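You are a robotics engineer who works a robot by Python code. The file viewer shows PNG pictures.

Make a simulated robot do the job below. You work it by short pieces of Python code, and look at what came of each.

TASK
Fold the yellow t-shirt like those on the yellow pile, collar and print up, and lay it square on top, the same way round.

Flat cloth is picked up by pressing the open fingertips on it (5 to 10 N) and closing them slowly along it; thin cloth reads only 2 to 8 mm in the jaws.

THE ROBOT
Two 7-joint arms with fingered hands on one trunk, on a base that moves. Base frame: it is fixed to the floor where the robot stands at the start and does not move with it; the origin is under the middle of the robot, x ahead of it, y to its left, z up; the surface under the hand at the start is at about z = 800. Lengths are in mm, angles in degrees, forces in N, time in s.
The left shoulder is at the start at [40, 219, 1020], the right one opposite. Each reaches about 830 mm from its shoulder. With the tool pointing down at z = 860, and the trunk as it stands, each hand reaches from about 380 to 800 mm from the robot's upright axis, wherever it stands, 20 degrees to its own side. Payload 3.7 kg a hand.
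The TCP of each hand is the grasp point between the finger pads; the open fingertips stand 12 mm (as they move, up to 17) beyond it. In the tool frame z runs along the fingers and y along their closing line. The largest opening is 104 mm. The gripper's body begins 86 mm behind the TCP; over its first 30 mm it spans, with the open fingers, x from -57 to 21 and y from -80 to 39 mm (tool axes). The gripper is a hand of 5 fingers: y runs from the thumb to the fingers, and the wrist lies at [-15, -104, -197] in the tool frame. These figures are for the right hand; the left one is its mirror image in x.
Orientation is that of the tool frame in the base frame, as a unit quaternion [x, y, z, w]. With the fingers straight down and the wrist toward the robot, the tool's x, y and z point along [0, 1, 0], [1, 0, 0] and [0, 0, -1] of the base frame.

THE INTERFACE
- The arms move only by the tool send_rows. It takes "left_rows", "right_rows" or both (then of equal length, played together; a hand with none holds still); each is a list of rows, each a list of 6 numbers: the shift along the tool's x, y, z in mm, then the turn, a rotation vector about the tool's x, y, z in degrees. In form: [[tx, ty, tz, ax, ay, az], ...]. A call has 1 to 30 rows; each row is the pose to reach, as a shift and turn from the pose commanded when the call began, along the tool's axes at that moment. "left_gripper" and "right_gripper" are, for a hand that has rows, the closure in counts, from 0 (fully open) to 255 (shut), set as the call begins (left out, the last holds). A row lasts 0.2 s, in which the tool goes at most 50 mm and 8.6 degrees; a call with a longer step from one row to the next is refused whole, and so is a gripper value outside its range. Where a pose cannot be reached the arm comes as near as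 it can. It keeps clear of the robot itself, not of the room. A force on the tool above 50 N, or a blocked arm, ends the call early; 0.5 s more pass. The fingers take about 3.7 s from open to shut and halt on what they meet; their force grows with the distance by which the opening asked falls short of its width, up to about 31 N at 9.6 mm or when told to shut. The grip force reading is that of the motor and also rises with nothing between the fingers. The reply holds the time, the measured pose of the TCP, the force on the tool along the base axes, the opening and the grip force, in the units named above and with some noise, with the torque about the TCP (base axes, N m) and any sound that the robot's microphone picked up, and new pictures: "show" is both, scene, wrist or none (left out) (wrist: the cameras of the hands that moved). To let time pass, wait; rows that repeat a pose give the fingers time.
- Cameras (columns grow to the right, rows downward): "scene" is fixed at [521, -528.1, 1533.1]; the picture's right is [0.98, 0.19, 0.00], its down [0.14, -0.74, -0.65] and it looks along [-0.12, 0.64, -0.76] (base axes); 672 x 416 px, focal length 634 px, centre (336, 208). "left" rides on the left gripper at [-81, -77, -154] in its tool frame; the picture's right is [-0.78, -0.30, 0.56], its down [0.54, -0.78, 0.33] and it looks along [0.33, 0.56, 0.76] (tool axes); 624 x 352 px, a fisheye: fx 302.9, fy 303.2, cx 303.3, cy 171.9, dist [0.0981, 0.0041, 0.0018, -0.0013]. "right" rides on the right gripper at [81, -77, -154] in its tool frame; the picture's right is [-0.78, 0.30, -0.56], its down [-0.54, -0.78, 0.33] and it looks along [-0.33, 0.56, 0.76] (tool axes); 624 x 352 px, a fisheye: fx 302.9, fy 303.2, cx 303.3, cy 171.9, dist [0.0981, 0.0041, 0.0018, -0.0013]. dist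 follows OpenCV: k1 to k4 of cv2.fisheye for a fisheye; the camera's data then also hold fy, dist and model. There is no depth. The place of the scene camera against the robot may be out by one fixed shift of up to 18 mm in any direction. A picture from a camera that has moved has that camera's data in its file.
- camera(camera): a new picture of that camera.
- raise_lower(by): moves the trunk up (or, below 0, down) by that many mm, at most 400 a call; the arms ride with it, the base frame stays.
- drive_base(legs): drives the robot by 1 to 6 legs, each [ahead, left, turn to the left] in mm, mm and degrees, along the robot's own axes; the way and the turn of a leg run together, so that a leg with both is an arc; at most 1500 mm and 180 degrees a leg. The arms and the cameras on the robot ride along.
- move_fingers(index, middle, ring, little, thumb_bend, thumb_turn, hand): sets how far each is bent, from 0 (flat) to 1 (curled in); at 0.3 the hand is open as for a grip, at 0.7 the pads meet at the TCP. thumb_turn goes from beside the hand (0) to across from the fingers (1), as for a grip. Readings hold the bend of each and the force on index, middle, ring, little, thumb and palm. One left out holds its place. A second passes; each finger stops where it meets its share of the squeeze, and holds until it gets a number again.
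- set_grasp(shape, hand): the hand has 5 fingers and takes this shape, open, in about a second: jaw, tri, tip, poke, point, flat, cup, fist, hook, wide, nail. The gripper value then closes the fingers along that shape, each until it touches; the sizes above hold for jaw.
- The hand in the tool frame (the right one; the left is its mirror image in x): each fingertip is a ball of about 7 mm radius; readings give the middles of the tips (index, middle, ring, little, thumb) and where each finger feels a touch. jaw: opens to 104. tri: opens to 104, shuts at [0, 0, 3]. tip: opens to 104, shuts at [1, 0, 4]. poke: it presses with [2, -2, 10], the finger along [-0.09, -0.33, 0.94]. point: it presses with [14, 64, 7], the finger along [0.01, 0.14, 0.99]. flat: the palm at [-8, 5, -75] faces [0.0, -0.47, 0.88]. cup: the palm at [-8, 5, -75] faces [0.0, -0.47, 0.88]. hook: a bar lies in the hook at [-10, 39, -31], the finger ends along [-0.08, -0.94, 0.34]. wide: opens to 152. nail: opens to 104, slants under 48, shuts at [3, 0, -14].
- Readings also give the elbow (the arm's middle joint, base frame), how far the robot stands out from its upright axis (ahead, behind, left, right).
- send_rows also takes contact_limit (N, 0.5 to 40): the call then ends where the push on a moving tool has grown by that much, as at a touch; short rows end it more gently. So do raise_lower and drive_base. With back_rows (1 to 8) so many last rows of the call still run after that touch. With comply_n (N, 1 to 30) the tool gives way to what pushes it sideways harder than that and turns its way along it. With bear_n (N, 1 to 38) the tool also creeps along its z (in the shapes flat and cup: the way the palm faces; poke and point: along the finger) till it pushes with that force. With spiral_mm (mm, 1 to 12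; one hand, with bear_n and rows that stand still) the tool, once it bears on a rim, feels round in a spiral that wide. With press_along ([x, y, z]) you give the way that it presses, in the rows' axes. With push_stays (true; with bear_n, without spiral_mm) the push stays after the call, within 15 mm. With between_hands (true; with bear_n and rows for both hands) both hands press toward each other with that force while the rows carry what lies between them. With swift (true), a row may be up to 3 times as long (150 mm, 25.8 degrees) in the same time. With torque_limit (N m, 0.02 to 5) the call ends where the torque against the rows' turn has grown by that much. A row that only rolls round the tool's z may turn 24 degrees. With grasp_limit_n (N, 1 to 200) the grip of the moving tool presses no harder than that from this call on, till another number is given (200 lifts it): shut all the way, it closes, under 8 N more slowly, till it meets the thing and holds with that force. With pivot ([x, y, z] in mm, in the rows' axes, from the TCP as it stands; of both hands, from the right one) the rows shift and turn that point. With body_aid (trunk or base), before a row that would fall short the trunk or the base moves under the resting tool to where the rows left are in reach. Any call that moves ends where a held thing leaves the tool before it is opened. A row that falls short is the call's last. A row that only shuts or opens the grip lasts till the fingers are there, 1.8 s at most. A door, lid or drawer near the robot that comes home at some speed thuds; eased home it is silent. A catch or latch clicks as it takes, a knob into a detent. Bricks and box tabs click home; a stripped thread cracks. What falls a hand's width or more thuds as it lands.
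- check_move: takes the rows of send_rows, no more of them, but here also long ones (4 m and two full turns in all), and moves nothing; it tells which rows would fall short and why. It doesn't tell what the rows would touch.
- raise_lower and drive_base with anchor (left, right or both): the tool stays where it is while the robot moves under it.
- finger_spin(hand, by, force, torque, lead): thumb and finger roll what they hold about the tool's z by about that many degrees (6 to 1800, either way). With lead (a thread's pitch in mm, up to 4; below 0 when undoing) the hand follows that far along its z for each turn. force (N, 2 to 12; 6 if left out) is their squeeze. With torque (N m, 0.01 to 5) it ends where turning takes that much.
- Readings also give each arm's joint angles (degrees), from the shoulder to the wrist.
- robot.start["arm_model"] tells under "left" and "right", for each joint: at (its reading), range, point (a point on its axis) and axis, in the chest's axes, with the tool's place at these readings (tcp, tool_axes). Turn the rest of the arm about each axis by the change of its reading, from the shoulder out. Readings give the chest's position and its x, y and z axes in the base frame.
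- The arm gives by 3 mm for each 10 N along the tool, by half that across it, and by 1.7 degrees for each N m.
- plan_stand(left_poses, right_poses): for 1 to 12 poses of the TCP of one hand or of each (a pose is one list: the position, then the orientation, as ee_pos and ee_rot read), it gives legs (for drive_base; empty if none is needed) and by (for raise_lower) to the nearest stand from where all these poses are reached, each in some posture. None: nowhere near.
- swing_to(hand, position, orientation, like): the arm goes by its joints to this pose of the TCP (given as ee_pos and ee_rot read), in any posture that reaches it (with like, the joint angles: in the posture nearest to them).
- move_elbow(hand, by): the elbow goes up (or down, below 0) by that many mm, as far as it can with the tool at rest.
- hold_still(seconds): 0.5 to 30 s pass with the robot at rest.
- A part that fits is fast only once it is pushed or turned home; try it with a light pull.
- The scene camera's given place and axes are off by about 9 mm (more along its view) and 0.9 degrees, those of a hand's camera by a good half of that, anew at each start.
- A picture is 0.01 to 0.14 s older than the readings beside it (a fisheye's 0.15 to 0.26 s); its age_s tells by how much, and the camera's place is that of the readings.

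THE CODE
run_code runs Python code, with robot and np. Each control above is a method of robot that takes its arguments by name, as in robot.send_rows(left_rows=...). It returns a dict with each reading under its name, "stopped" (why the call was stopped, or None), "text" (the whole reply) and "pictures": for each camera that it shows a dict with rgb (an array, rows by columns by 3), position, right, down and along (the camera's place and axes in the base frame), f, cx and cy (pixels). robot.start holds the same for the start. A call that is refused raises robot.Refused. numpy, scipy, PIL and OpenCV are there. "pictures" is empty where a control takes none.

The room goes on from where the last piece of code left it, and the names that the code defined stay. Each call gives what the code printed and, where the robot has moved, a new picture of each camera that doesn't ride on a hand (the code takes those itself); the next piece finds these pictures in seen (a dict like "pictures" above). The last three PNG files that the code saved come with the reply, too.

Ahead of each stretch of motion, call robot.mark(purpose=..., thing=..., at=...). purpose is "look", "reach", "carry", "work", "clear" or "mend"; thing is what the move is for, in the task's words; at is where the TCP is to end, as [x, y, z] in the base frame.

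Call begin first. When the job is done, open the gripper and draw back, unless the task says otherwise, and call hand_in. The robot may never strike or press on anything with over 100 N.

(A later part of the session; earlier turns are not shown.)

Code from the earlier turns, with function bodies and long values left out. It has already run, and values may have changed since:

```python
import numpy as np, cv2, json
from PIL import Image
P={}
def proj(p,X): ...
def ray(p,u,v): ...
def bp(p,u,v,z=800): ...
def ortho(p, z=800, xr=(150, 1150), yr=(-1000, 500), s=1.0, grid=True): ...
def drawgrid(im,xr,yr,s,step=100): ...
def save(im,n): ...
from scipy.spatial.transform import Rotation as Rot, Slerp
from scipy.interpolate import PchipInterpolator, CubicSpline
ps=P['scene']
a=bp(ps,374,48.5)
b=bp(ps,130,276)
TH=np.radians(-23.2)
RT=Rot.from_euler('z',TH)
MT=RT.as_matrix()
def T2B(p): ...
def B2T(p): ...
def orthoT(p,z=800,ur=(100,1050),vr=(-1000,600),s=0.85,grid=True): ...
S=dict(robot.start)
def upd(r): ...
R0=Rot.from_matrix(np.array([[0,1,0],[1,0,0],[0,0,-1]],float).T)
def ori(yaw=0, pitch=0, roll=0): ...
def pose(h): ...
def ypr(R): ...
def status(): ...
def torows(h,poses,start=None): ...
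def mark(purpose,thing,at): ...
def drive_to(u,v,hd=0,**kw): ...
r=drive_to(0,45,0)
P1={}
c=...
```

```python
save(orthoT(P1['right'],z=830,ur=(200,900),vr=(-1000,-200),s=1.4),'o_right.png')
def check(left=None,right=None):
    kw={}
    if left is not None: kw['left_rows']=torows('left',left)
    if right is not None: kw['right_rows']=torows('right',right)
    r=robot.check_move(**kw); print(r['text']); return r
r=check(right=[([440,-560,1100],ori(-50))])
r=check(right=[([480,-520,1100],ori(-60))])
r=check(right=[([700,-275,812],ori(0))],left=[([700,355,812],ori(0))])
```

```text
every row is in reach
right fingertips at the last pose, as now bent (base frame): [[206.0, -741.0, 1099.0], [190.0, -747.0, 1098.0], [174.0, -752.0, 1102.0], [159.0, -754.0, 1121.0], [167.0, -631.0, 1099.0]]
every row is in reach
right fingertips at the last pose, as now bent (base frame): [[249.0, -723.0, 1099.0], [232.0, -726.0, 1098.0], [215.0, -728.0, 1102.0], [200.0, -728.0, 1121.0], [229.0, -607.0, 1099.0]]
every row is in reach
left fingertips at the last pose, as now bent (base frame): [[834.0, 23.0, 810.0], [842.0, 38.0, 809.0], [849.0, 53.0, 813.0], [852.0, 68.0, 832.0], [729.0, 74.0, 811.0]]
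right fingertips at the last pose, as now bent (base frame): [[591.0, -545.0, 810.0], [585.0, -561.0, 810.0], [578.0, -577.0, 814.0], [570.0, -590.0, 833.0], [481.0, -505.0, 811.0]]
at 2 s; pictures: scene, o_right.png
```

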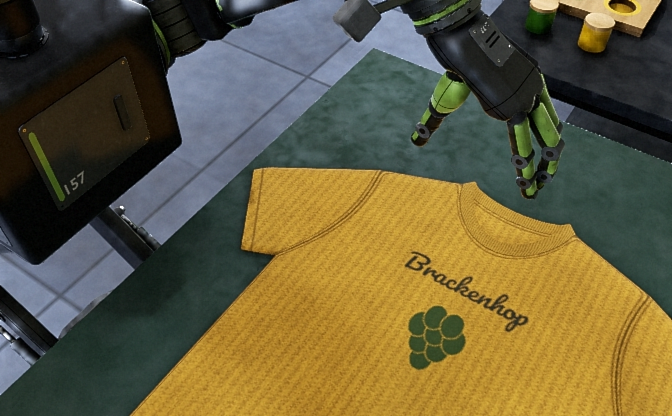

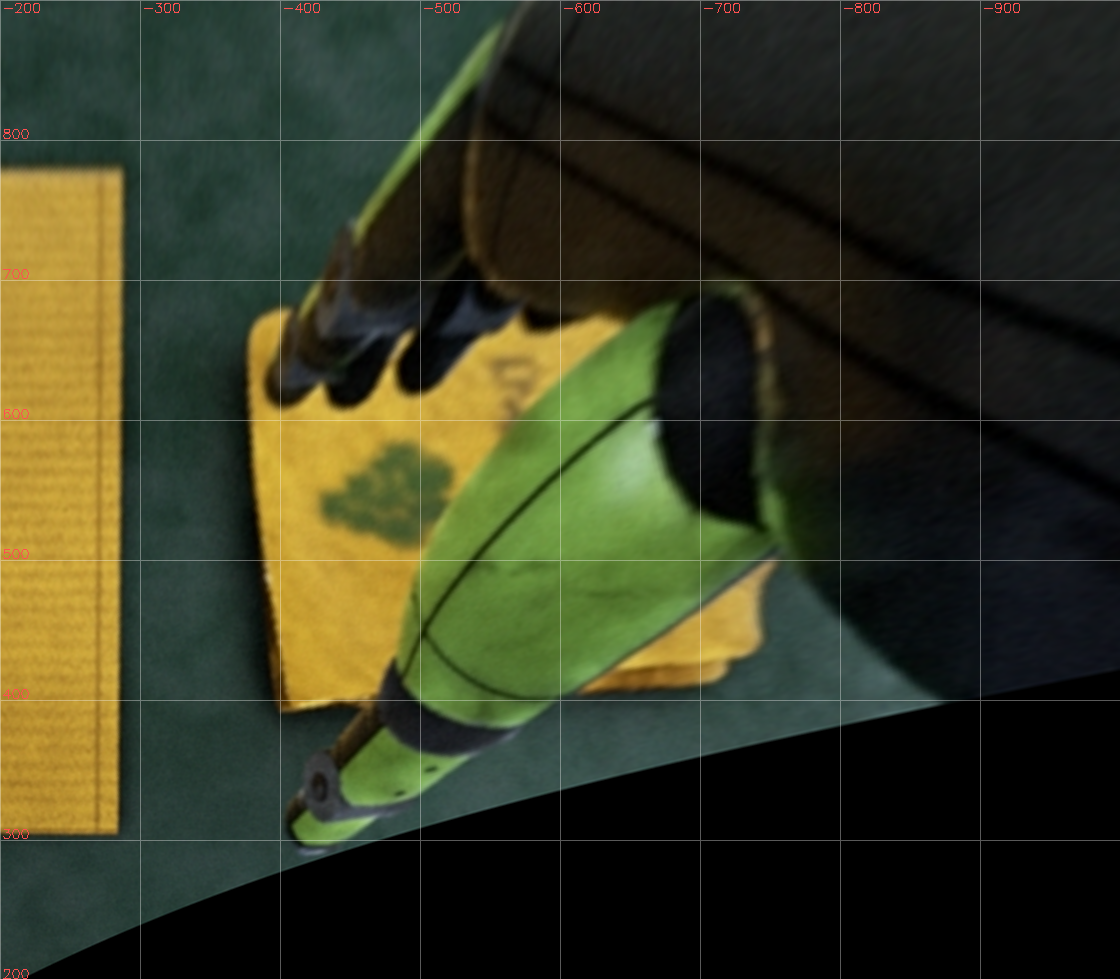

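```python
def cam_in_tool(h,p):
    pos=np.array(S[h+'_ee_pos']); R=Rot.from_quat(S[h+'_ee_rot']).inv()
    return dict(position=R.apply(p['position']-pos),right=R.apply(p['right']),down=R.apply(p['down']),along=R.apply(p['along']))
CT={h:cam_in_tool(h,P1[h]) for h in('left','right')}
def simcam(h,pt,R):
    Rb=RT*R; c=dict(P1[h]); t=CT[h]
    c['position']=T2B(pt)+Rb.apply(t['position'])
    for k in('right','down','along'): c[k]=Rb.apply(t[k])
    return c
pile=np.array([(395,-400,830),(680,-375,830),(720,-720,830),(430,-745,830)],float)
im=cv2.resize(P1['right']['rgb'],None,fx=2,fy=2)
cands=[([480,-520,1100],ori(-60)),([500,-560,1090],ori(-50)),([520,-600,1090],ori(-45)),([480,-500,1090],ori(-60,10))]
for (pt,R),col in zip(cands,[(255,0,0),(0,255,0),(0,0,255),(255,0,255)]):
    uv=proj(simcam('right',pt,R),T2B(pile))*2
    cv2.polylines(im,[uv.astype(np.int32)],True,col,2)
save(im,'sim.png')
```

```text
at 2 s; pictures: sim.png
```

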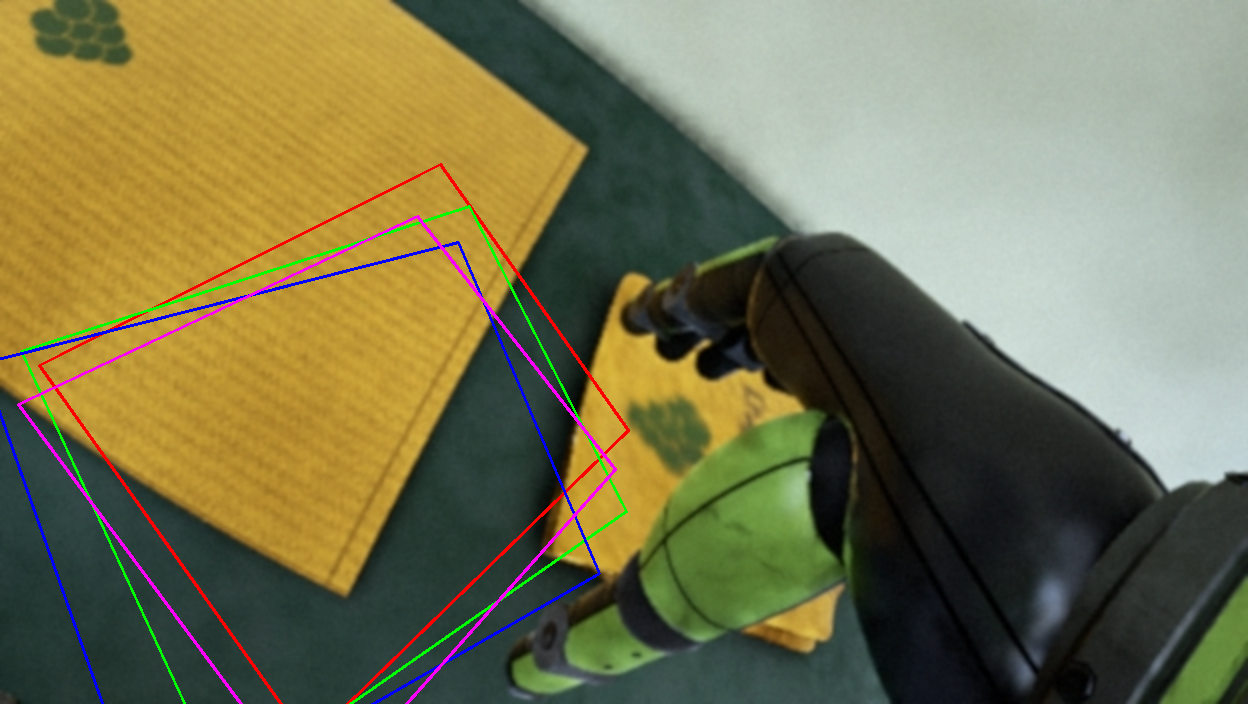

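```python
im=cv2.resize(P1['right']['rgb'],None,fx=2,fy=2)
cands=[([420,-480,1100],ori(-50)),([400,-500,1100],ori(-40)),([420,-520,1100],ori(-35)),([430,-440,1100],ori(-55))]
for (pt,R),col in zip(cands,[(255,0,0),(0,255,0),(0,0,255),(255,0,255)]):
    uv=proj(simcam('right',pt,R),T2B(pile))*2
    cv2.polylines(im,[uv.astype(np.int32)],True,col,2)
save(im,'sim.png')
```

```text
at 2 s; pictures: sim.png
```

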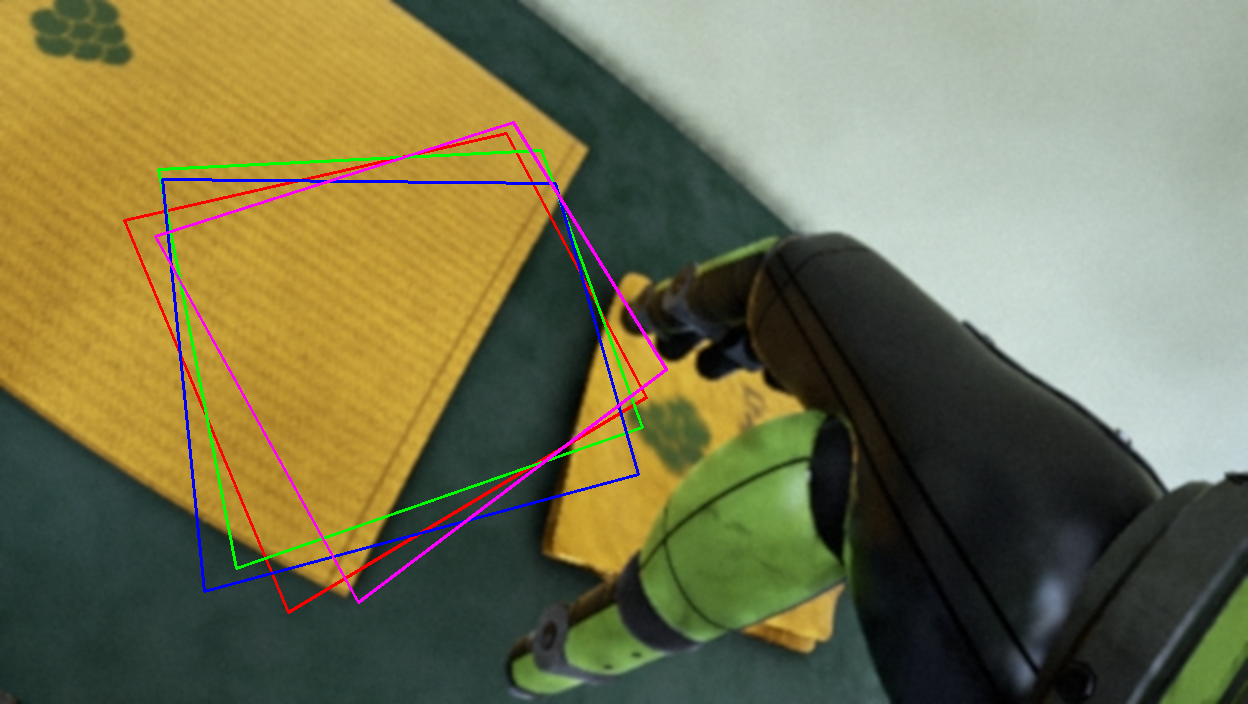

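```python
def path(h,wps,n,start=None,ease=True):
    """smooth path from the present pose through waypoints [(p,R)], n rows"""
    p0,Ra=start if start is not None else pose(h)
    ps=np.array([p0]+[np.asarray(w[0],float) for w in wps]); Rs=[Ra]+[w[1] for w in wps]
    d=np.array([max(np.linalg.norm(ps[i+1]-ps[i]),np.degrees((Rs[i].inv()*Rs[i+1]).magnitude())*5,1e-3) for i in range(len(wps))])
    s=np.r_[0,np.cumsum(d)]/d.sum()
    t=np.arange(1,n+1)/n
    if ease: t=0.5*t+0.5*(0.5-0.5*np.cos(np.pi*t))
    t=np.clip(t,0,1); s[-1]=1
    pp=PchipInterpolator(s,ps)(t); RR=Slerp(s,Rot.concatenate(Rs))(t)
    return [(pp[i],RR[i]) for i in range(n)]
def send(left=None,right=None,lg=None,rg=None,start={},**kw):
    if left is not None: kw['left_rows']=torows('left',left,start.get('left'))
    if right is not None: kw['right_rows']=torows('right',right,start.get('right'))
    if lg is not None: kw['left_gripper']=int(lg)
    if rg is not None: kw['right_gripper']=int(rg)
    r=upd(robot.send_rows(**kw))
    extra=[l for l in r['text'].split('\n') if not l.startswith(('left_','right_','t:','trunk','robot x','stands','chest'))]
    if extra: print(extra)
    return r
PIC={}
def snap(tag,cams=('left','right'),sv=True):
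    PIC.setdefault(tag,{})
    for c in cams:
        p=robot.camera(camera=c)['pictures'][c]; PIC[tag][c]=p
        if sv: Image.fromarray(p['rgb']).resize((p['rgb'].shape[1]*2,p['rgb'].shape[0]*2),Image.LANCZOS).save(f'{c}_{tag}.png')
    return PIC[tag]
PIC['0']=P; PIC['1']=P1
mark('look','yellow pile',[415,-515,1095])
r=send(right=path('right',[([415,-515,1095],ori(-38))],8))
status()
p=snap('2',['right'])['right']
save(orthoT(p,z=830,ur=(200,900),vr=(-1000,-200),s=1.4),'o_right.png')
```

```text
["right joints allow a turn about the tool's z of: [70.0, -20.0]"]
left [ 556.3  158.8 1102.9] [ 0.1  0.3 -0.2] F [0.1 0.2 0.3] w 103.6 gf 0.1 ff [0.1, 0.0, 0.0, 0.1, 0.0, 0.0] q [115.  25. -74.  77.  76. -98.  50.] elb [ 308.  385. 1148.]
right [ 414.8 -513.9 1096.4] [-37.8  -0.1  -0.3] F [ 0.1 -0.1  0. ] w 103.6 gf 0.0 ff [0.1, 0.0, 0.0, 0.0, 0.0, 0.1] q [ 146.   75. -104.   82. -107.  103. -146.] elb [ 104. -473. 1100.]
base [ 3.  46.2] 0.2 chest z 1018.9 t 4.7 stopped None
at 5 s; pictures: scene, right_2.png, o_right.png
```

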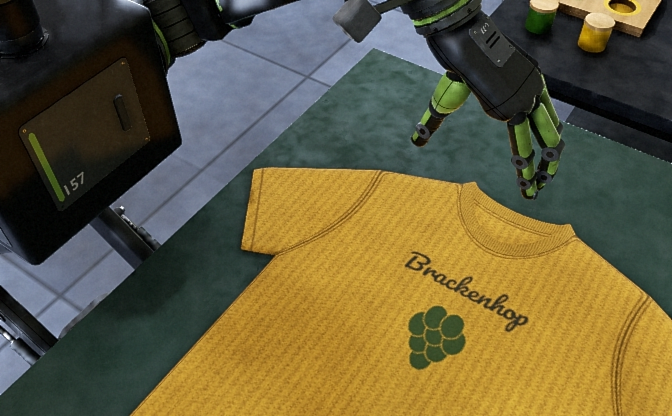

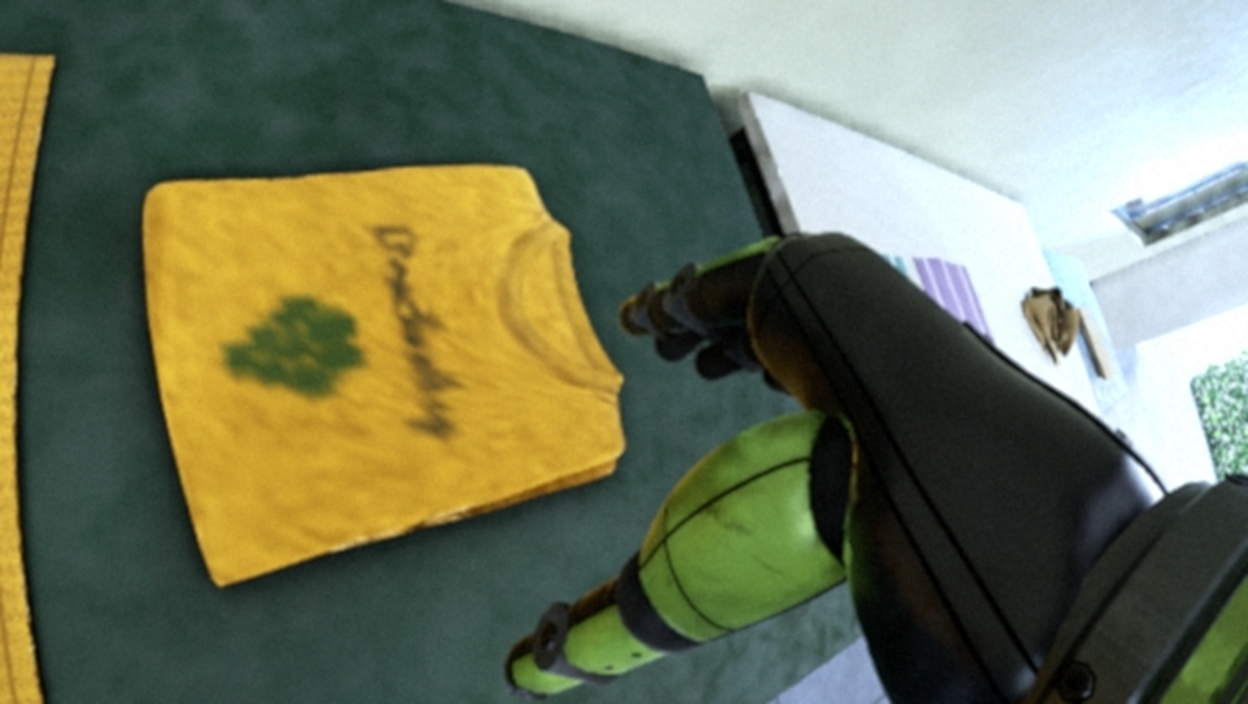

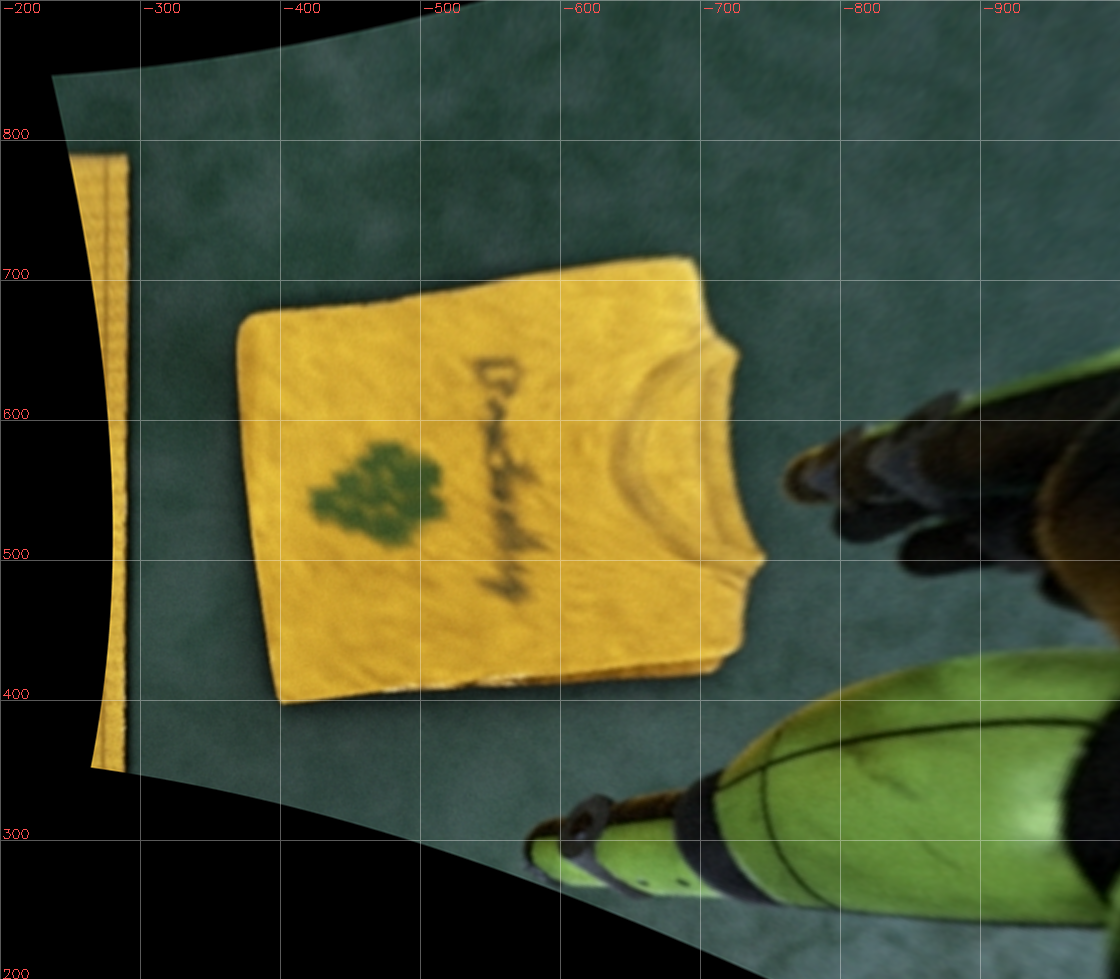

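```python
def tri(obs):
    A=np.zeros((3,3)); b=np.zeros(3)
    for p,u,v in obs:
        d=ray(p,u,v); M=np.eye(3)-np.outer(d,d); A+=M; b+=M@p['position']
    X=np.linalg.solve(A,b)
    return B2T(X),[np.round(proj(p,X)-[u,v],1) for p,u,v in obs]
def greenc(p,z,ur,vr):
    im=orthoT(p,z,ur,vr,1.0,False).astype(float)
    w=np.clip((170-im[...,0])/80,0,1)*(im[...,1]>im[...,2]+10)
    I,J=np.mgrid[:w.shape[0],:w.shape[1]]
    return np.array([ur[1]-(w*I).sum()/w.sum(),vr[1]-(w*J).sum()/w.sum()]),w.sum()
for tag,c in [('0','scene'),('0','left'),('0','right'),('1','left'),('1','right')]:
    print(tag,c,np.round(B2T(PIC[tag][c]['position'])),[ (z,np.round(greenc(PIC[tag][c],z,(500,630),(60,192))[0],1)) for z in(800,805,810)])
a=orthoT(PIC['1']['right'],840,(350,750),(-780,-330),1.5); b=orthoT(PIC['2']['right'],840,(350,750),(-780,-330),1.5)
save(np.hstack([a,b]),'cmp.png')
a=orthoT(PIC['1']['right'],800,(250,900),(-450,-200),1.5); b=orthoT(PIC['2']['right'],800,(250,900),(-450,-200),1.5); c=orthoT(PIC['0']['right'],800,(250,900),(-450,-200),1.5)
save(np.hstack([c,a,b]),'cmp2.png')
```

```text
0 scene [ 687. -280. 1533.] [(800, array([561.6, 135.2])), (805, array([562.5, 132.3])), (810, array([563.3, 129.5]))]
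0 left [ 426.  214. 1256.] [(800, array([570.8, 128.8])), (805, array([569.6, 129.3])), (810, array([568.6, 129.7]))]
0 right [ 356. -130. 1240.] [(800, array([562. , 139.1])), (805, array([559.7, 136.1])), (810, array([557.4, 133. ]))]
1 left [ 479.   78. 1256.] [(800, array([569.9, 131.8])), (805, array([569.1, 131.2])), (810, array([568.4, 130.5]))]
1 right [ 280. -212. 1240.] [(800, array([563. , 142.4])), (805, array([559.9, 138.5])), (810, array([556.8, 134.6]))]
at 5 s; pictures: cmp.png, cmp2.png
```

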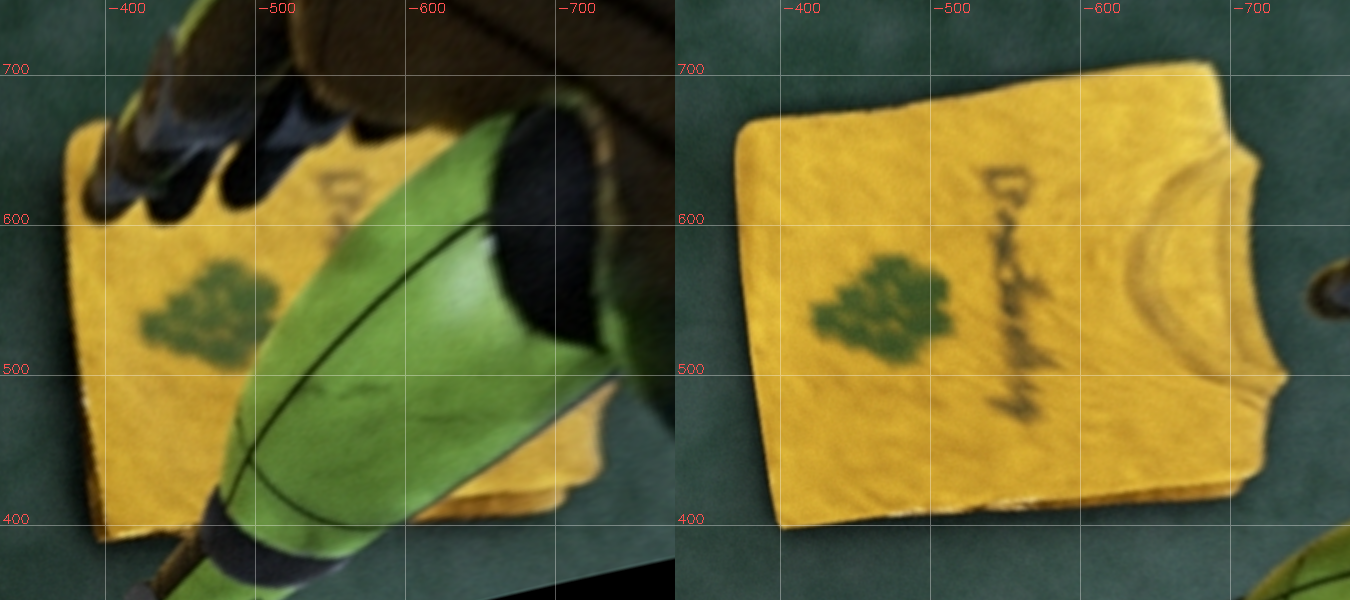

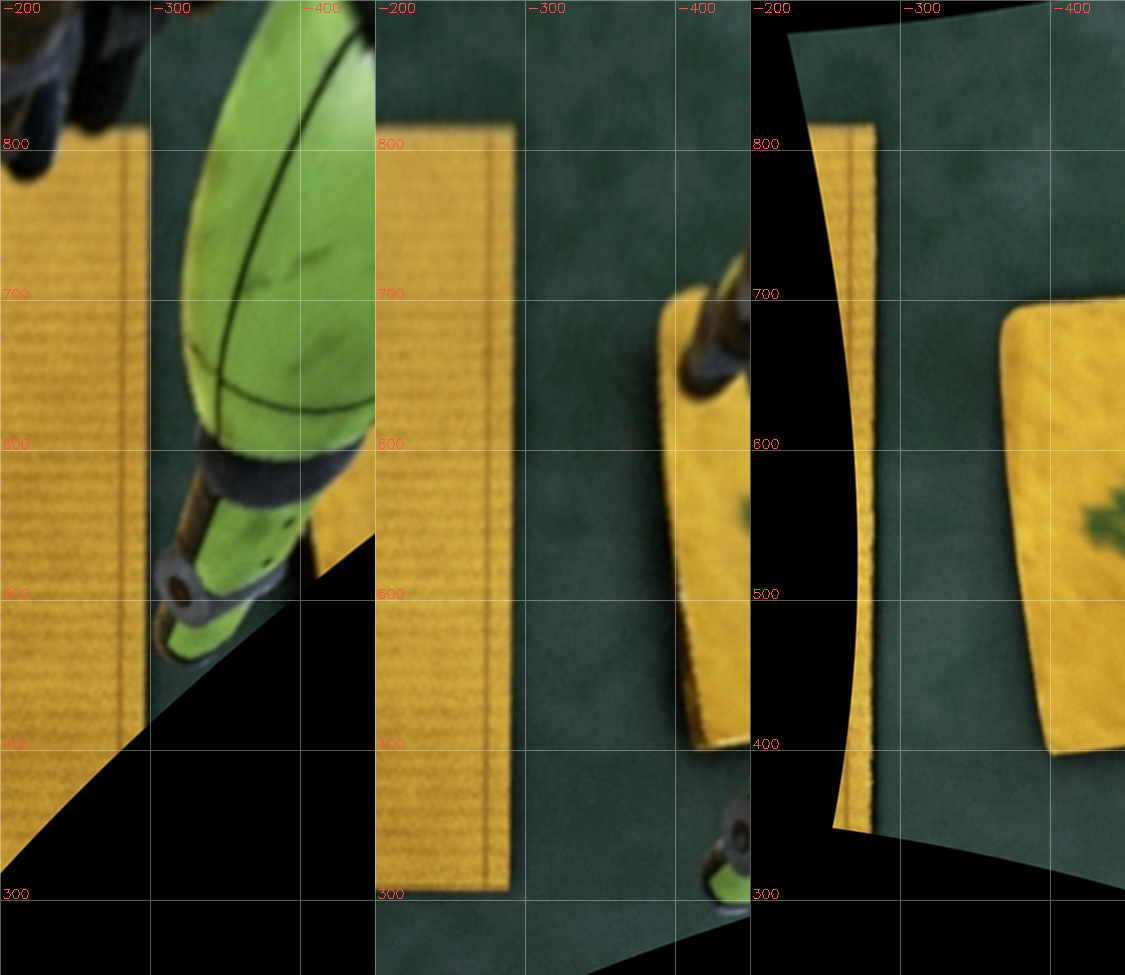

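```python
import os; print(os.cpu_count())
import importlib
for m in ['numba','mujoco','torch','matplotlib','cffi']:
    print(m,importlib.util.find_spec(m) is not None)
from scipy.optimize import least_squares
AM=robot.start['arm_model']
def rodr(ax,t):
    K=np.array([[0,-ax[2],ax[1]],[ax[2],0,-ax[0]],[-ax[1],ax[0],0]]); return np.eye(3)+np.sin(t)*K+(1-np.cos(t))*K@K
ARM={h:dict(at=np.array(AM[h]['at']),rng=np.array(AM[h]['range']),pt=np.array(AM[h]['point']),ax=np.array([np.array(a)/np.linalg.norm(a) for a in AM[h]['axis']]),tcp=np.array(AM[h]['tcp']),R=np.array(AM[h]['tool_axes']).T) for h in AM}
def fk(h,q,full=False):
    A=ARM[h]; R=np.eye(3); t=np.zeros(3); pts=[]; axs=[]
    for i in range(7):
        pts.append(R@A['pt'][i]+t); axs.append(R@A['ax'][i])
        Ri=rodr(A['ax'][i],np.radians(q[i]-A['at'][i])); ti=A['pt'][i]-Ri@A['pt'][i]
        t=R@ti+t; R=R@Ri
    p=R@A['tcp']+t; Rt=R@A['R']
    return (p,Rt,np.array(pts),np.array(axs)) if full else (p,Rt)
def tochest(p,R,base):
    u,v,hd,z=base; Rb=Rot.from_euler('z',-hd,degrees=True)
    return Rb.apply(np.asarray(p,float)-[u+1,v,z]),(Rb*R).as_matrix()
def ik(h,p,R,base,q0,it=60,marg=3):
    pc,Rc=tochest(p,R,base); q=np.array(q0,float); lo=ARM[h]['rng'][:,0]+marg; hi=ARM[h]['rng'][:,1]-marg
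    for _ in range(it):
        pp,RR,pts,axs=fk(h,q,True)
        e=np.r_[pc-pp,200*Rot.from_matrix(Rc@RR.T).as_rotvec()]
        if np.linalg.norm(e)<0.5: break
        J=np.vstack([np.cross(axs,pp-pts).T,200*axs.T]); act=np.ones(7,bool)
        for _ in range(3):
            Ja=J*act; dq=np.degrees(Ja.T@np.linalg.solve(Ja@Ja.T+100*np.eye(6),e))
            bad=((q<=lo+1e-6)&(dq<0))|((q>=hi-1e-6)&(dq>0))
            if not (bad&act).any(): break
            act&=~bad
        dq*=min(1,15/max(np.abs(dq).max(),1e-9)); q=np.clip(q+dq,lo,hi)
    return q,np.linalg.norm(e),pts
def basenow():
    x,y,hd=S['robot x, y, heading']; b=B2T([x,y,0]); return (b[0],b[1],hd-np.degrees(TH),S['chest position'][2])
for h in('left','right'):
    p,R=pose(h); print(h,tochest(p,R,basenow())[0],fk(h,S[h+'_joint angles'])[0])
print('table right corner',B2T(bp(PIC['2']['right'],351,37,805)),B2T(bp(PIC['2']['right'],385,351,805)),B2T(bp(PIC['2']['right'],429,319,805)))
```

```text
2
numba False
mujoco True
torch False
matplotlib False
cffi False
left [552.68585378 110.64092587  84.        ] [551.03387542 113.79182894  84.97496739]
right [ 408.78064595 -561.52092306   77.5       ] [ 408.86599596 -558.69903664   80.79525935]
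table right corner [  957.92641563 -1067.04123606   805.        ] [ 153.49202305 -847.80753953  805.        ] [  154.18297785 -1018.99443962   805.        ]
at 5 s; pictures: none, as the robot has not moved
```

```python
LM={'colF':(640,412),'colN':(484,412),'B':(487,225),'p':(638,215),'grape':(562,135),'slN1':(180,239),'slN2':(262,106),'apN':(310,121),
    'slF1':(948,239),'slF2':(866,105),'apF':(815,123),'hemF':(815,-293),'hemN':(307,-293),'shN':(345,350),'shF':(778,350),'neck':(562,305)}
vis={('0','scene'):['colF','colN','B','p','grape','slN1','slN2','apN','shN','shF','neck'],
     ('0','left'):['colF','colN','B','p','grape','slF1','slF2','apF','shF','neck'],
     ('0','right'):['B','p','grape','slF2','apF','hemF'],
     ('1','left'):['B','p','grape','slF1','slF2','apF','shF'],
     ('1','right'):['grape','hemF','hemN'],
     ('2','right'):['hemF']}
def patch(p,c,r,z=803):
    im=orthoT(p,z,(c[0]-r,c[0]+r),(c[1]-r,c[1]+r),2.0,False).astype(np.float32)
    return cv2.GaussianBlur(im[...,0]-0.5*im[...,2],(0,0),3)
ref={}; OBS=[]
order=[('0','scene'),('1','right'),('0','right'),('0','left'),('1','left'),('2','right')]
for key in order:
    p=PIC[key[0]][key[1]]
    for n in vis[key]:
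        c=np.array(LM[n],float); r=45 if n=='grape' else 22
        if key==('1','right') and n=='grape': r=35
        if n not in ref:
            ref[n]=p; pt=c; sc=1
        else:
            t=patch(ref[n],c,r); big=patch(p,c,r+28)
            m=cv2.matchTemplate(big,t,cv2.TM_CCOEFF_NORMED); _,sc,_,loc=cv2.minMaxLoc(m)
            pt=c+28-np.array([loc[1],loc[0]])/2
        OBS.append((key,n,proj(p,T2B([*pt,803])))); print(key,n,np.round(pt-c,1),round(sc,2))
```

```text
('0', 'scene') colF [0. 0.] 1
('0', 'scene') colN [0. 0.] 1
('0', 'scene') B [0. 0.] 1
('0', 'scene') p [0. 0.] 1
('0', 'scene') grape [0. 0.] 1
('0', 'scene') slN1 [0. 0.] 1
('0', 'scene') slN2 [0. 0.] 1
('0', 'scene') apN [0. 0.] 1
('0', 'scene') shN [0. 0.] 1
('0', 'scene') shF [0. 0.] 1
('0', 'scene') neck [0. 0.] 1
('1', 'right') grape [-1.  7.] 0.72
('1', 'right') hemF [0. 0.] 1
('1', 'right') hemN [0. 0.] 1
('0', 'right') B [-1.  4.] 0.98
('0', 'right') p [-0.5  3.5] 0.96
('0', 'right') grape [-1.5  4. ] 0.99
('0', 'right') slF2 [0. 0.] 1
('0', 'right') apF [0. 0.] 1
('0', 'right') hemF [-0.5 -6. ] 1.0
('0', 'left') colF [13.   4.5] 1.0
('0', 'left') colN [10.5  5. ] 1.0
('0', 'left') B [8.5 2. ] 0.99
('0', 'left') p [11.5  0. ] 0.98
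('0', 'left') grape [ 9.  -0.5] 0.99
('0', 'left') slF1 [0. 0.] 1
('0', 'left') slF2 [18.5 -8. ] 1.0
('0', 'left') apF [15.5 -5.5] 1.0
('0', 'left') shF [17.5  2.5] 0.99
('0', 'left') neck [11.  2.] 0.96
('1', 'left') B [8.  3.5] 0.99
('1', 'left') p [10.   2.5] 0.98
('1', 'left') grape [8. 2.] 1.0
('1', 'left') slF1 [-5.5  4. ] 1.0
('1', 'left') slF2 [15.  -1.5] 1.0
('1', 'left') apF [13.  -1.5] 1.0
('1', 'left') shF [14.5  3. ] 0.99
('2', 'right') hemF [1.5 8.5] 1.0
at 5 s; pictures: none, as the robot has not moved
```

```python
CAL={c:np.zeros(6) for c in('scene','left','right')}
def cal(p,c,x=None):
    x=CAL[c] if x is None else x
    M=np.array([p['right'],p['down'],p['along']]).T
    U_,_,V_=np.linalg.svd(M); M=U_@V_
    M2=M@Rot.from_rotvec(np.radians(x[:3])).as_matrix()
    q=dict(p); q['position']=p['position']+M@x[3:]; q['right'],q['down'],q['along']=M2.T
    return q
names=list(LM)
EXTRA=[]  # (key, base point, pixel, sigma)
def ba(zp=803,zs=10):
    def res(x):
        cs={c:x[6*i:6*i+6] for i,c in enumerate(('scene','left','right'))}; z=x[18]; L=x[19:].reshape(-1,2)
        r=[]
        for key,n,uv in OBS:
            if key==('1','right') and n=='grape': continue
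            r+=list((proj(cal(PIC[key[0]][key[1]],key[1],cs[key[1]]),T2B([*L[names.index(n)],z]))-uv)/0.8)
        for key,X,uv,sg in EXTRA:
            r+=list((proj(cal(PIC[key[0]][key[1]],key[1],cs[key[1]]),X)-uv)/sg)
        r+=list(cs['scene']/[.55,.55,.55,9,9,11])+list(cs['left']/[.33,.33,.33,3.5,3.5,4.5])+list(cs['right']/[.33,.33,.33,3.5,3.5,4.5])+[(z-zp)/zs]
        return np.array(r)
    x0=np.r_[np.zeros(18),803,np.array([LM[n] for n in names],float).ravel()]
    s=least_squares(res,x0,loss='soft_l1'); x=s.x
    for i,c in enumerate(('scene','left','right')): CAL[c]=x[6*i:6*i+6]; print(c,np.round(CAL[c],2))
    print('z',x[18],'cost',s.cost,len(s.fun))
    return x
x=ba()
print({n:np.round(v,0).tolist() for n,v in zip(names,x[19:].reshape(-1,2))})
save(orthoT(cal(PIC['0']['scene'],'scene'),x[18],vr=(-100,650),ur=(150,900),s=1.5),'o_scene.png')
save(orthoT(cal(PIC['1']['right'],'right'),x[18],vr=(-450,200),ur=(250,900),s=1.5),'o_right.png')
```

```text
scene [ 0.1   0.24  0.16  1.32 -3.27  1.22]
left [-0.55 -0.09  0.1   2.17 -0.19  1.36]
right [ 0.22  0.15  0.06  1.74 -4.54  3.61]
z 812.1210485049079 cost 5.37932821258354 93
{'colF': [643.0, 411.0], 'colN': [489.0, 412.0], 'B': [491.0, 226.0], 'p': [640.0, 216.0], 'grape': [564.0, 137.0], 'slN1': [187.0, 241.0], 'slN2': [267.0, 109.0], 'apN': [315.0, 124.0], 'slF1': [926.0, 241.0], 'slF2': [866.0, 104.0], 'apF': [815.0, 122.0], 'hemF': [815.0, -292.0], 'hemN': [315.0, -291.0], 'shN': [351.0, 351.0], 'shF': [780.0, 349.0], 'neck': [565.0, 305.0]}
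at 5 s; pictures: o_scene.png, o_right.png
```

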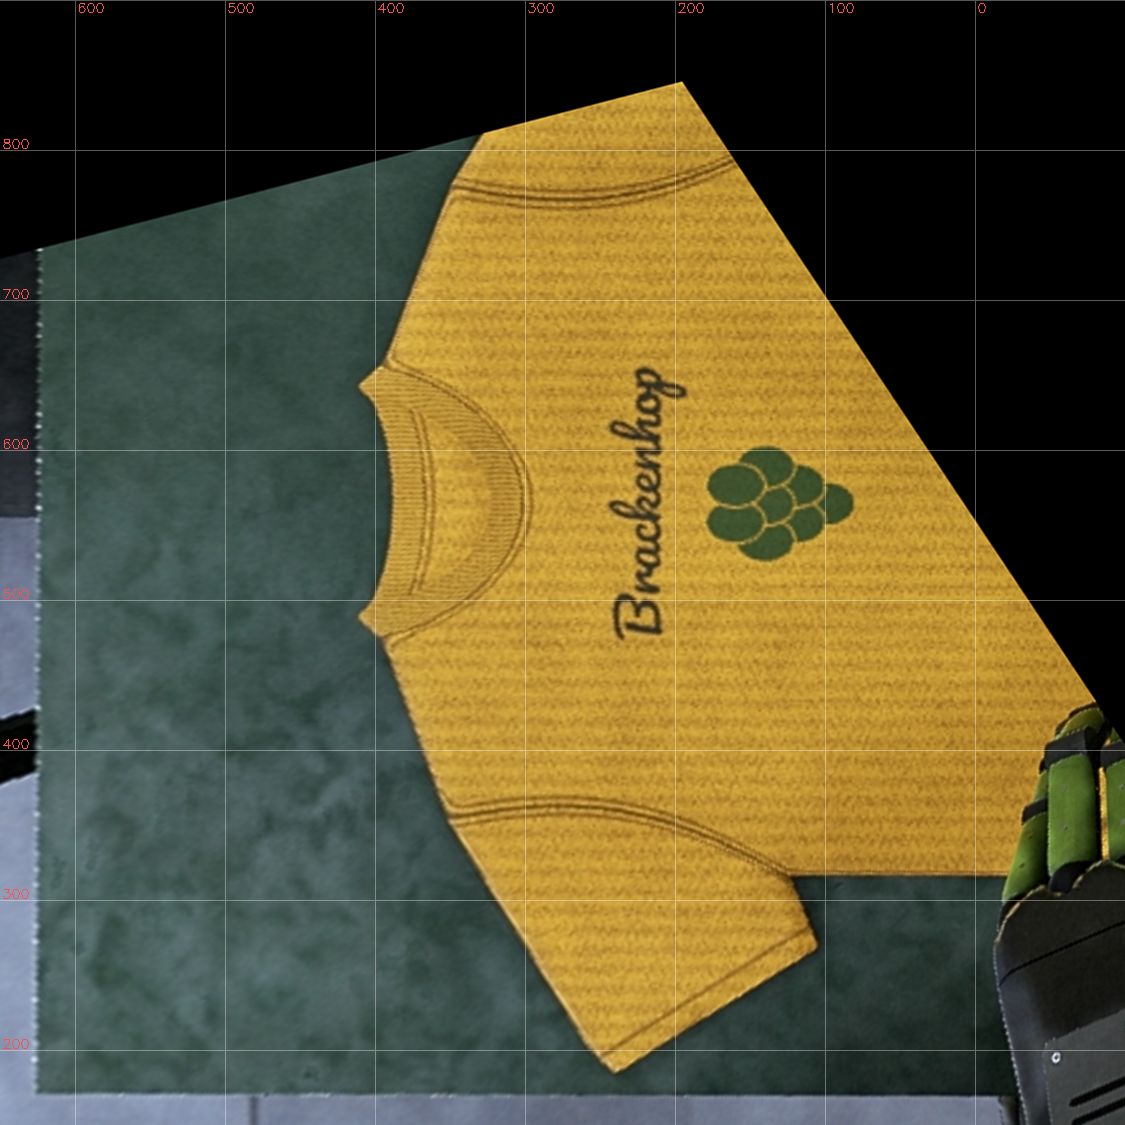

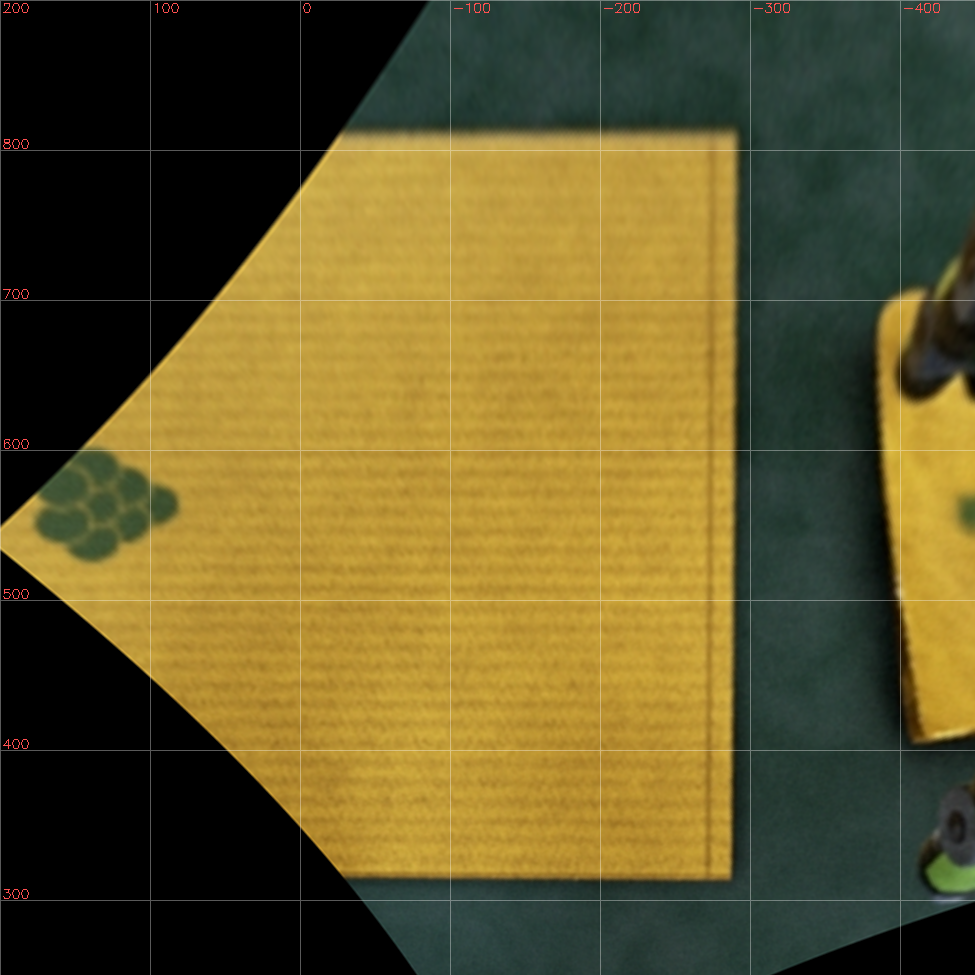

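```python
pa=cal(PIC['1']['right'],'right'); pb=cal(PIC['2']['right'],'right')
for z in (835,840,845,850,855,860):
    ta=orthoT(pa,z,(490,600),(-480,-400),2,False).astype(np.float32)[...,0]
    tb=orthoT(pb,z,(470,620),(-500,-380),2,False).astype(np.float32)[...,0]
    m=cv2.matchTemplate(cv2.GaussianBlur(tb,(0,0),3),cv2.GaussianBlur(ta,(0,0),3)[:, :140],cv2.TM_CCOEFF_NORMED); _,sc,_,loc=cv2.minMaxLoc(m)
    print(z,20-np.array([loc[1],loc[0]])/2,sc)
save(orthoT(pb,850,(350,750),(-780,-330),2.5),'pile.png')
```

```text
835 [1.5 1. ] 0.9958549737930298
840 [ 3.  -1.5] 0.9958177804946899
845 [ 4.5 -4. ] 0.9959380626678467
850 [ 5.5 -6.5] 0.9956704378128052
855 [ 7.5 -8.5] 0.9780514240264893
860 [  9.  -10.5] 0.9148432016372681
at 5 s; pictures: pile.png
```

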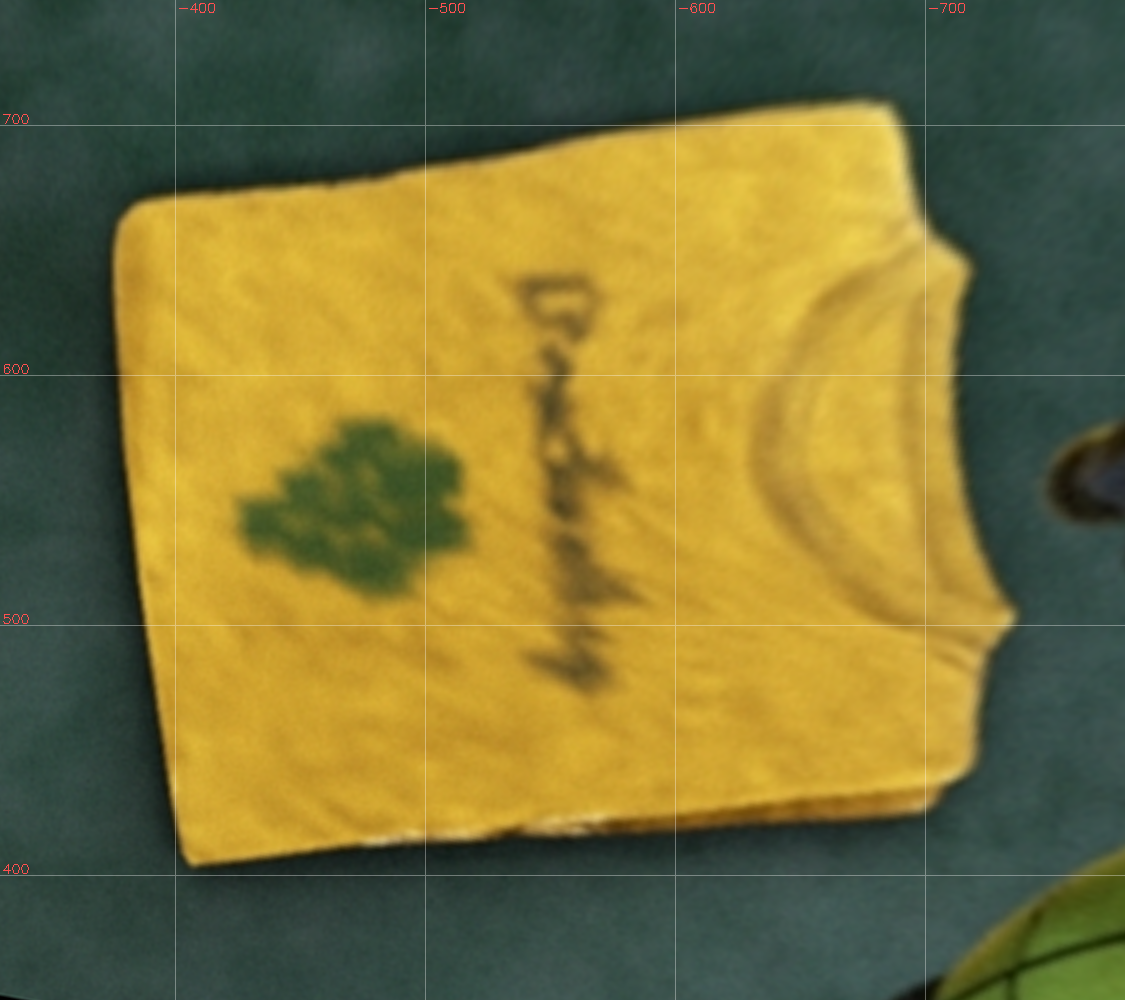

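```python
def track(h,poses,base,q0,verbose=False):
    q=np.array(q0,float); worst=0; out=[]
    for i,(p,R) in enumerate(poses):
        b=base[i] if isinstance(base,list) else base
        q,e,pts=ik(h,p,R,b,q); worst=max(worst,e); out.append((q.copy(),e,pts))
        if verbose: print(np.round(p),ypr(R),np.round(q),round(e,1),'elb',np.round(pts[3]))
    return q,worst,out
b=basenow()
for h,v in(('left',350),('right',-266)):
    q=S[h+'_joint angles']; st=pose(h)
    for tgt in [([423,v,822],ori()),([680,v,1090],ori(0,0)),([360,v,830],ori(0,25)),([644,v,822],ori()),([385,v,1090],ori(0,0)),([655,v,830],ori(0,-20))]:
        q,w,out=track(h,path(h,[tgt],12,st),b,q); st=(np.array(tgt[0],float),tgt[1])
        print(h,tgt[0],ypr(tgt[1]),np.round(q),round(w,1),np.round(out[-1][2][3]))
    Q=q
    for x,y in[(400,0),(450,100),(550,100),(450,-100),(550,-100),(600,0),(500,200)]:
        yy=y*(1 if h=='left' else -1); res=[]
        for z in(825,1190):
          for tz in ((1019,) if z<900 else (1019,1200)):
            bb=(0,0,0,tz)
            q0,w,_=track(h,path(h,[([x,yy,z],ori())],15,(np.array([600,300*(1 if h=='left' else -1),900.]),ori())),bb,Q)
            rr=[]
            for sg in(-1,1):
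                q=q0; last=0
                for a in range(0,181,5):
                    q,e,_=ik(h,[x,yy,z],ori(sg*a),bb,q)
                    if e>3: break
                    last=a
                rr.append(sg*last)
            res.append((z,tz,round(w),rr))
        print('  ',x,yy,res)
```

```text
left [423, 350, 822] [ 0. -0.  0.] [ 83.  80. -82. 130.  60. -68.  55.] 0.0 [113. 529.  -6.]
left [680, 350, 1090] [ 0. -0.  0.] [113.  21. -74.  25.  75. -83.   3.] 0.5 [315. 315. 126.]
left [360, 350, 830] [ 0. 25.  0.] [ 144.  121. -143.  141.   50.  -51.   31.] 48.4 [ -37.  500. -131.]
left [644, 350, 822] [ 0. -0.  0.] [ 116.   38. -138.   76.   96.  -35.   38.] 39.1 [276. 406. 102.]
left [385, 350, 1090] [ 0. -0.  0.] [ 167.   65. -125.  113.  106.  -86.   42.] 0.4 [ 84. 500. 144.]
left [655, 350, 830] [  0. -20.   0.] [ 103.   24. -124.   37.  118.  -66.    8.] 0.1 [329. 336.  57.]
   400 0 [(825, 1019, 0, [-180, 105]), (1190, 1019, 0, [-125, 65]), (1190, 1200, 0, [-180, 115])]
   450 100 [(825, 1019, 0, [-180, 120]), (1190, 1019, 0, [-110, 75]), (1190, 1200, 0, [-160, 120])]
   550 100 [(825, 1019, 0, [-150, 130]), (1190, 1019, 0, [-70, 60]), (1190, 1200, 0, [-120, 95])]
   450 -100 [(825, 1019, 0, [-170, 65]), (1190, 1019, 0, [-95, 25]), (1190, 1200, 0, [-150, 55])]
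   550 -100 [(825, 1019, 0, [-115, 45]), (1190, 1019, 13, [0, 0]), (1190, 1200, 0, [-100, 35])]
   600 0 [(825, 1019, 0, [-105, 75]), (1190, 1019, 42, [0, 0]), (1190, 1200, 0, [-85, 60])]
   500 200 [(825, 1019, 0, [-180, 135]), (1190, 1019, 0, [-90, 80]), (1190, 1200, 0, [-135, 115])]
right [423, -266, 822] [ 0. -0.  0.] [ 120.   81. -123.  130. -118.   62. -124.] 0.0 [ 100. -529.   25.]
right [680, -266, 1090] [ 0. -0.  0.] [ 118.   28.  -94.   37.  -90.   77. -169.] 10.8 [ 295. -350.  135.]
right [360, -266, 830] [ 0. 25.  0.] [  98.  109. -112.  141. -143.   33. -126.] 43.8 [ -44. -524.  -19.]
right [644, -266, 822] [ 0. -0.  0.] [ 102.   47. -110.   75. -100.   49. -145.] 35.0 [ 265. -438.   42.]
right [385, -266, 1090] [ 0. -0.  0.] [ 143.   70.  -96.  112.  -81.   97. -137.] 0.4 [ 116. -509.  102.]
right [655, -266, 830] [  0. -20.   0.] [  94.   30.  -94.   40.  -90.   75. -169.] 3.3 [ 324. -358.   21.]
   400 0 [(825, 1019, 0, [-180, 70]), (1190, 1019, 0, [-65, 65]), (1190, 1200, 0, [-115, 70])]
   450 -100 [(825, 1019, 0, [-180, 55]), (1190, 1019, 0, [-75, 45]), (1190, 1200, 0, [-120, 55])]
   550 -100 [(825, 1019, 0, [-130, 45]), (1190, 1019, 0, [-60, 30]), (1190, 1200, 0, [-100, 40])]
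   450 100 [(825, 1019, 0, [-70, 70]), (1190, 1019, 0, [-25, 55]), (1190, 1200, 0, [-60, 65])]
   550 100 [(825, 1019, 0, [-50, 55]), (1190, 1019, 11, [0, 0]), (1190, 1200, 0, [-35, 50])]
   600 0 [(825, 1019, 0, [-75, 45]), (1190, 1019, 29, [0, 0]), (1190, 1200, 0, [-60, 40])]
   500 -200 [(825, 1019, 0, [-180, 40]), (1190, 1019, 0, [-80, 30]), (1190, 1200, 0, [-115, 35])]
at 5 s; pictures: none, as the robot has not moved
```

```python
def wristreach(h,p,R,base):
    pc,Rc=tochest(p,R,base); w=pc+Rc@np.array([15 if h=='left' else -15,-104,-197]); sh=ARM[h]['pt'][1]
    return np.linalg.norm(w-sh),w
for h in ARM:
    A=ARM[h]; print(h,np.linalg.norm(A['pt'][3]-A['pt'][1]),np.linalg.norm(A['pt'][5]-A['pt'][3]),A['R'].T@(A['pt'][5]-A['tcp']),
      [round(np.linalg.norm(np.diff(fk(h,[90,40,-90,e,60,-60,30],True)[2][[1,5]],axis=0))) for e in(5,15,30,60,120,141)])
PA=np.radians(6.5); PD=np.array([np.sin(PA),-np.cos(PA),0]); PN=np.array([np.cos(PA),np.sin(PA),0]); PF=np.array([541,-390,838.])
def place_poses(s,h,hw=110,toe=15,pitch=20,roll=0):
    c=PF+PD*s+np.array([0,0,h]); y=-83.5
    return (c+PN*hw,ori(y-toe,pitch,roll)),(c-PN*hw,ori(y+toe,pitch,roll))
best=[]
for hd in range(-40,11,10):
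  for v in range(-600,-199,25):
    for tz in(1100,1200):
      for roll in(0,20):
        m=[]
        for s,hh,pi in[(350,350,30),(170,170,25),(0,20,0)]:
            L_,R_=place_poses(s,hh,pitch=pi,roll=roll)
            m+=[wristreach('left',*L_,(0,v,hd,tz))[0],wristreach('right',*R_,(0,v,hd,tz))[0]]
        best.append((round(max(m)),hd,v,tz,roll,np.round(m).tolist()))
best.sort()
for b_ in best[:8]: print(b_)
for b_ in [b for b in best if b[4]==0][:8]: print(b_)
```

```text
left 317.8050660389163 293.3544784045405 [  15.05404 -104.51111 -197.19718] [611, 610, 599, 548, 340, 242]
right 317.82904209653344 293.5466232134173 [ -14.99174 -104.41188 -197.31456] [611, 610, 600, 548, 340, 242]
(552, -40, -450, 1200, 20, [552.0, 449.0, 478.0, 472.0, 468.0, 550.0])
(560, -40, -500, 1100, 20, [560.0, 485.0, 472.0, 491.0, 452.0, 560.0])
(562, -40, -425, 1200, 20, [562.0, 448.0, 482.0, 462.0, 466.0, 537.0])
(565, -40, -475, 1200, 20, [542.0, 451.0, 476.0, 483.0, 470.0, 565.0])
(568, -30, -500, 1200, 20, [568.0, 425.0, 503.0, 475.0, 496.0, 565.0])
(569, -40, -475, 1100, 20, [569.0, 482.0, 473.0, 479.0, 448.0, 544.0])
(574, -40, -400, 1200, 20, [574.0, 449.0, 487.0, 454.0, 466.0, 524.0])
(576, -40, -525, 1100, 20, [553.0, 490.0, 472.0, 504.0, 458.0, 576.0])
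(617, -40, -450, 1200, 0, [617.0, 512.0, 545.0, 537.0, 529.0, 608.0])
(622, -40, -475, 1200, 0, [607.0, 516.0, 543.0, 548.0, 531.0, 622.0])
(625, -40, -500, 1100, 0, [625.0, 550.0, 540.0, 558.0, 516.0, 621.0])
(626, -40, -425, 1200, 0, [626.0, 510.0, 549.0, 526.0, 528.0, 595.0])
(633, -40, -475, 1100, 0, [633.0, 545.0, 541.0, 546.0, 513.0, 606.0])
(634, -30, -500, 1200, 0, [634.0, 491.0, 570.0, 539.0, 557.0, 620.0])
(637, -40, -525, 1100, 0, [618.0, 555.0, 540.0, 571.0, 521.0, 637.0])
(637, -40, -500, 1200, 0, [599.0, 521.0, 541.0, 560.0, 534.0, 637.0])
at 5 s; pictures: none, as the robot has not moved
```

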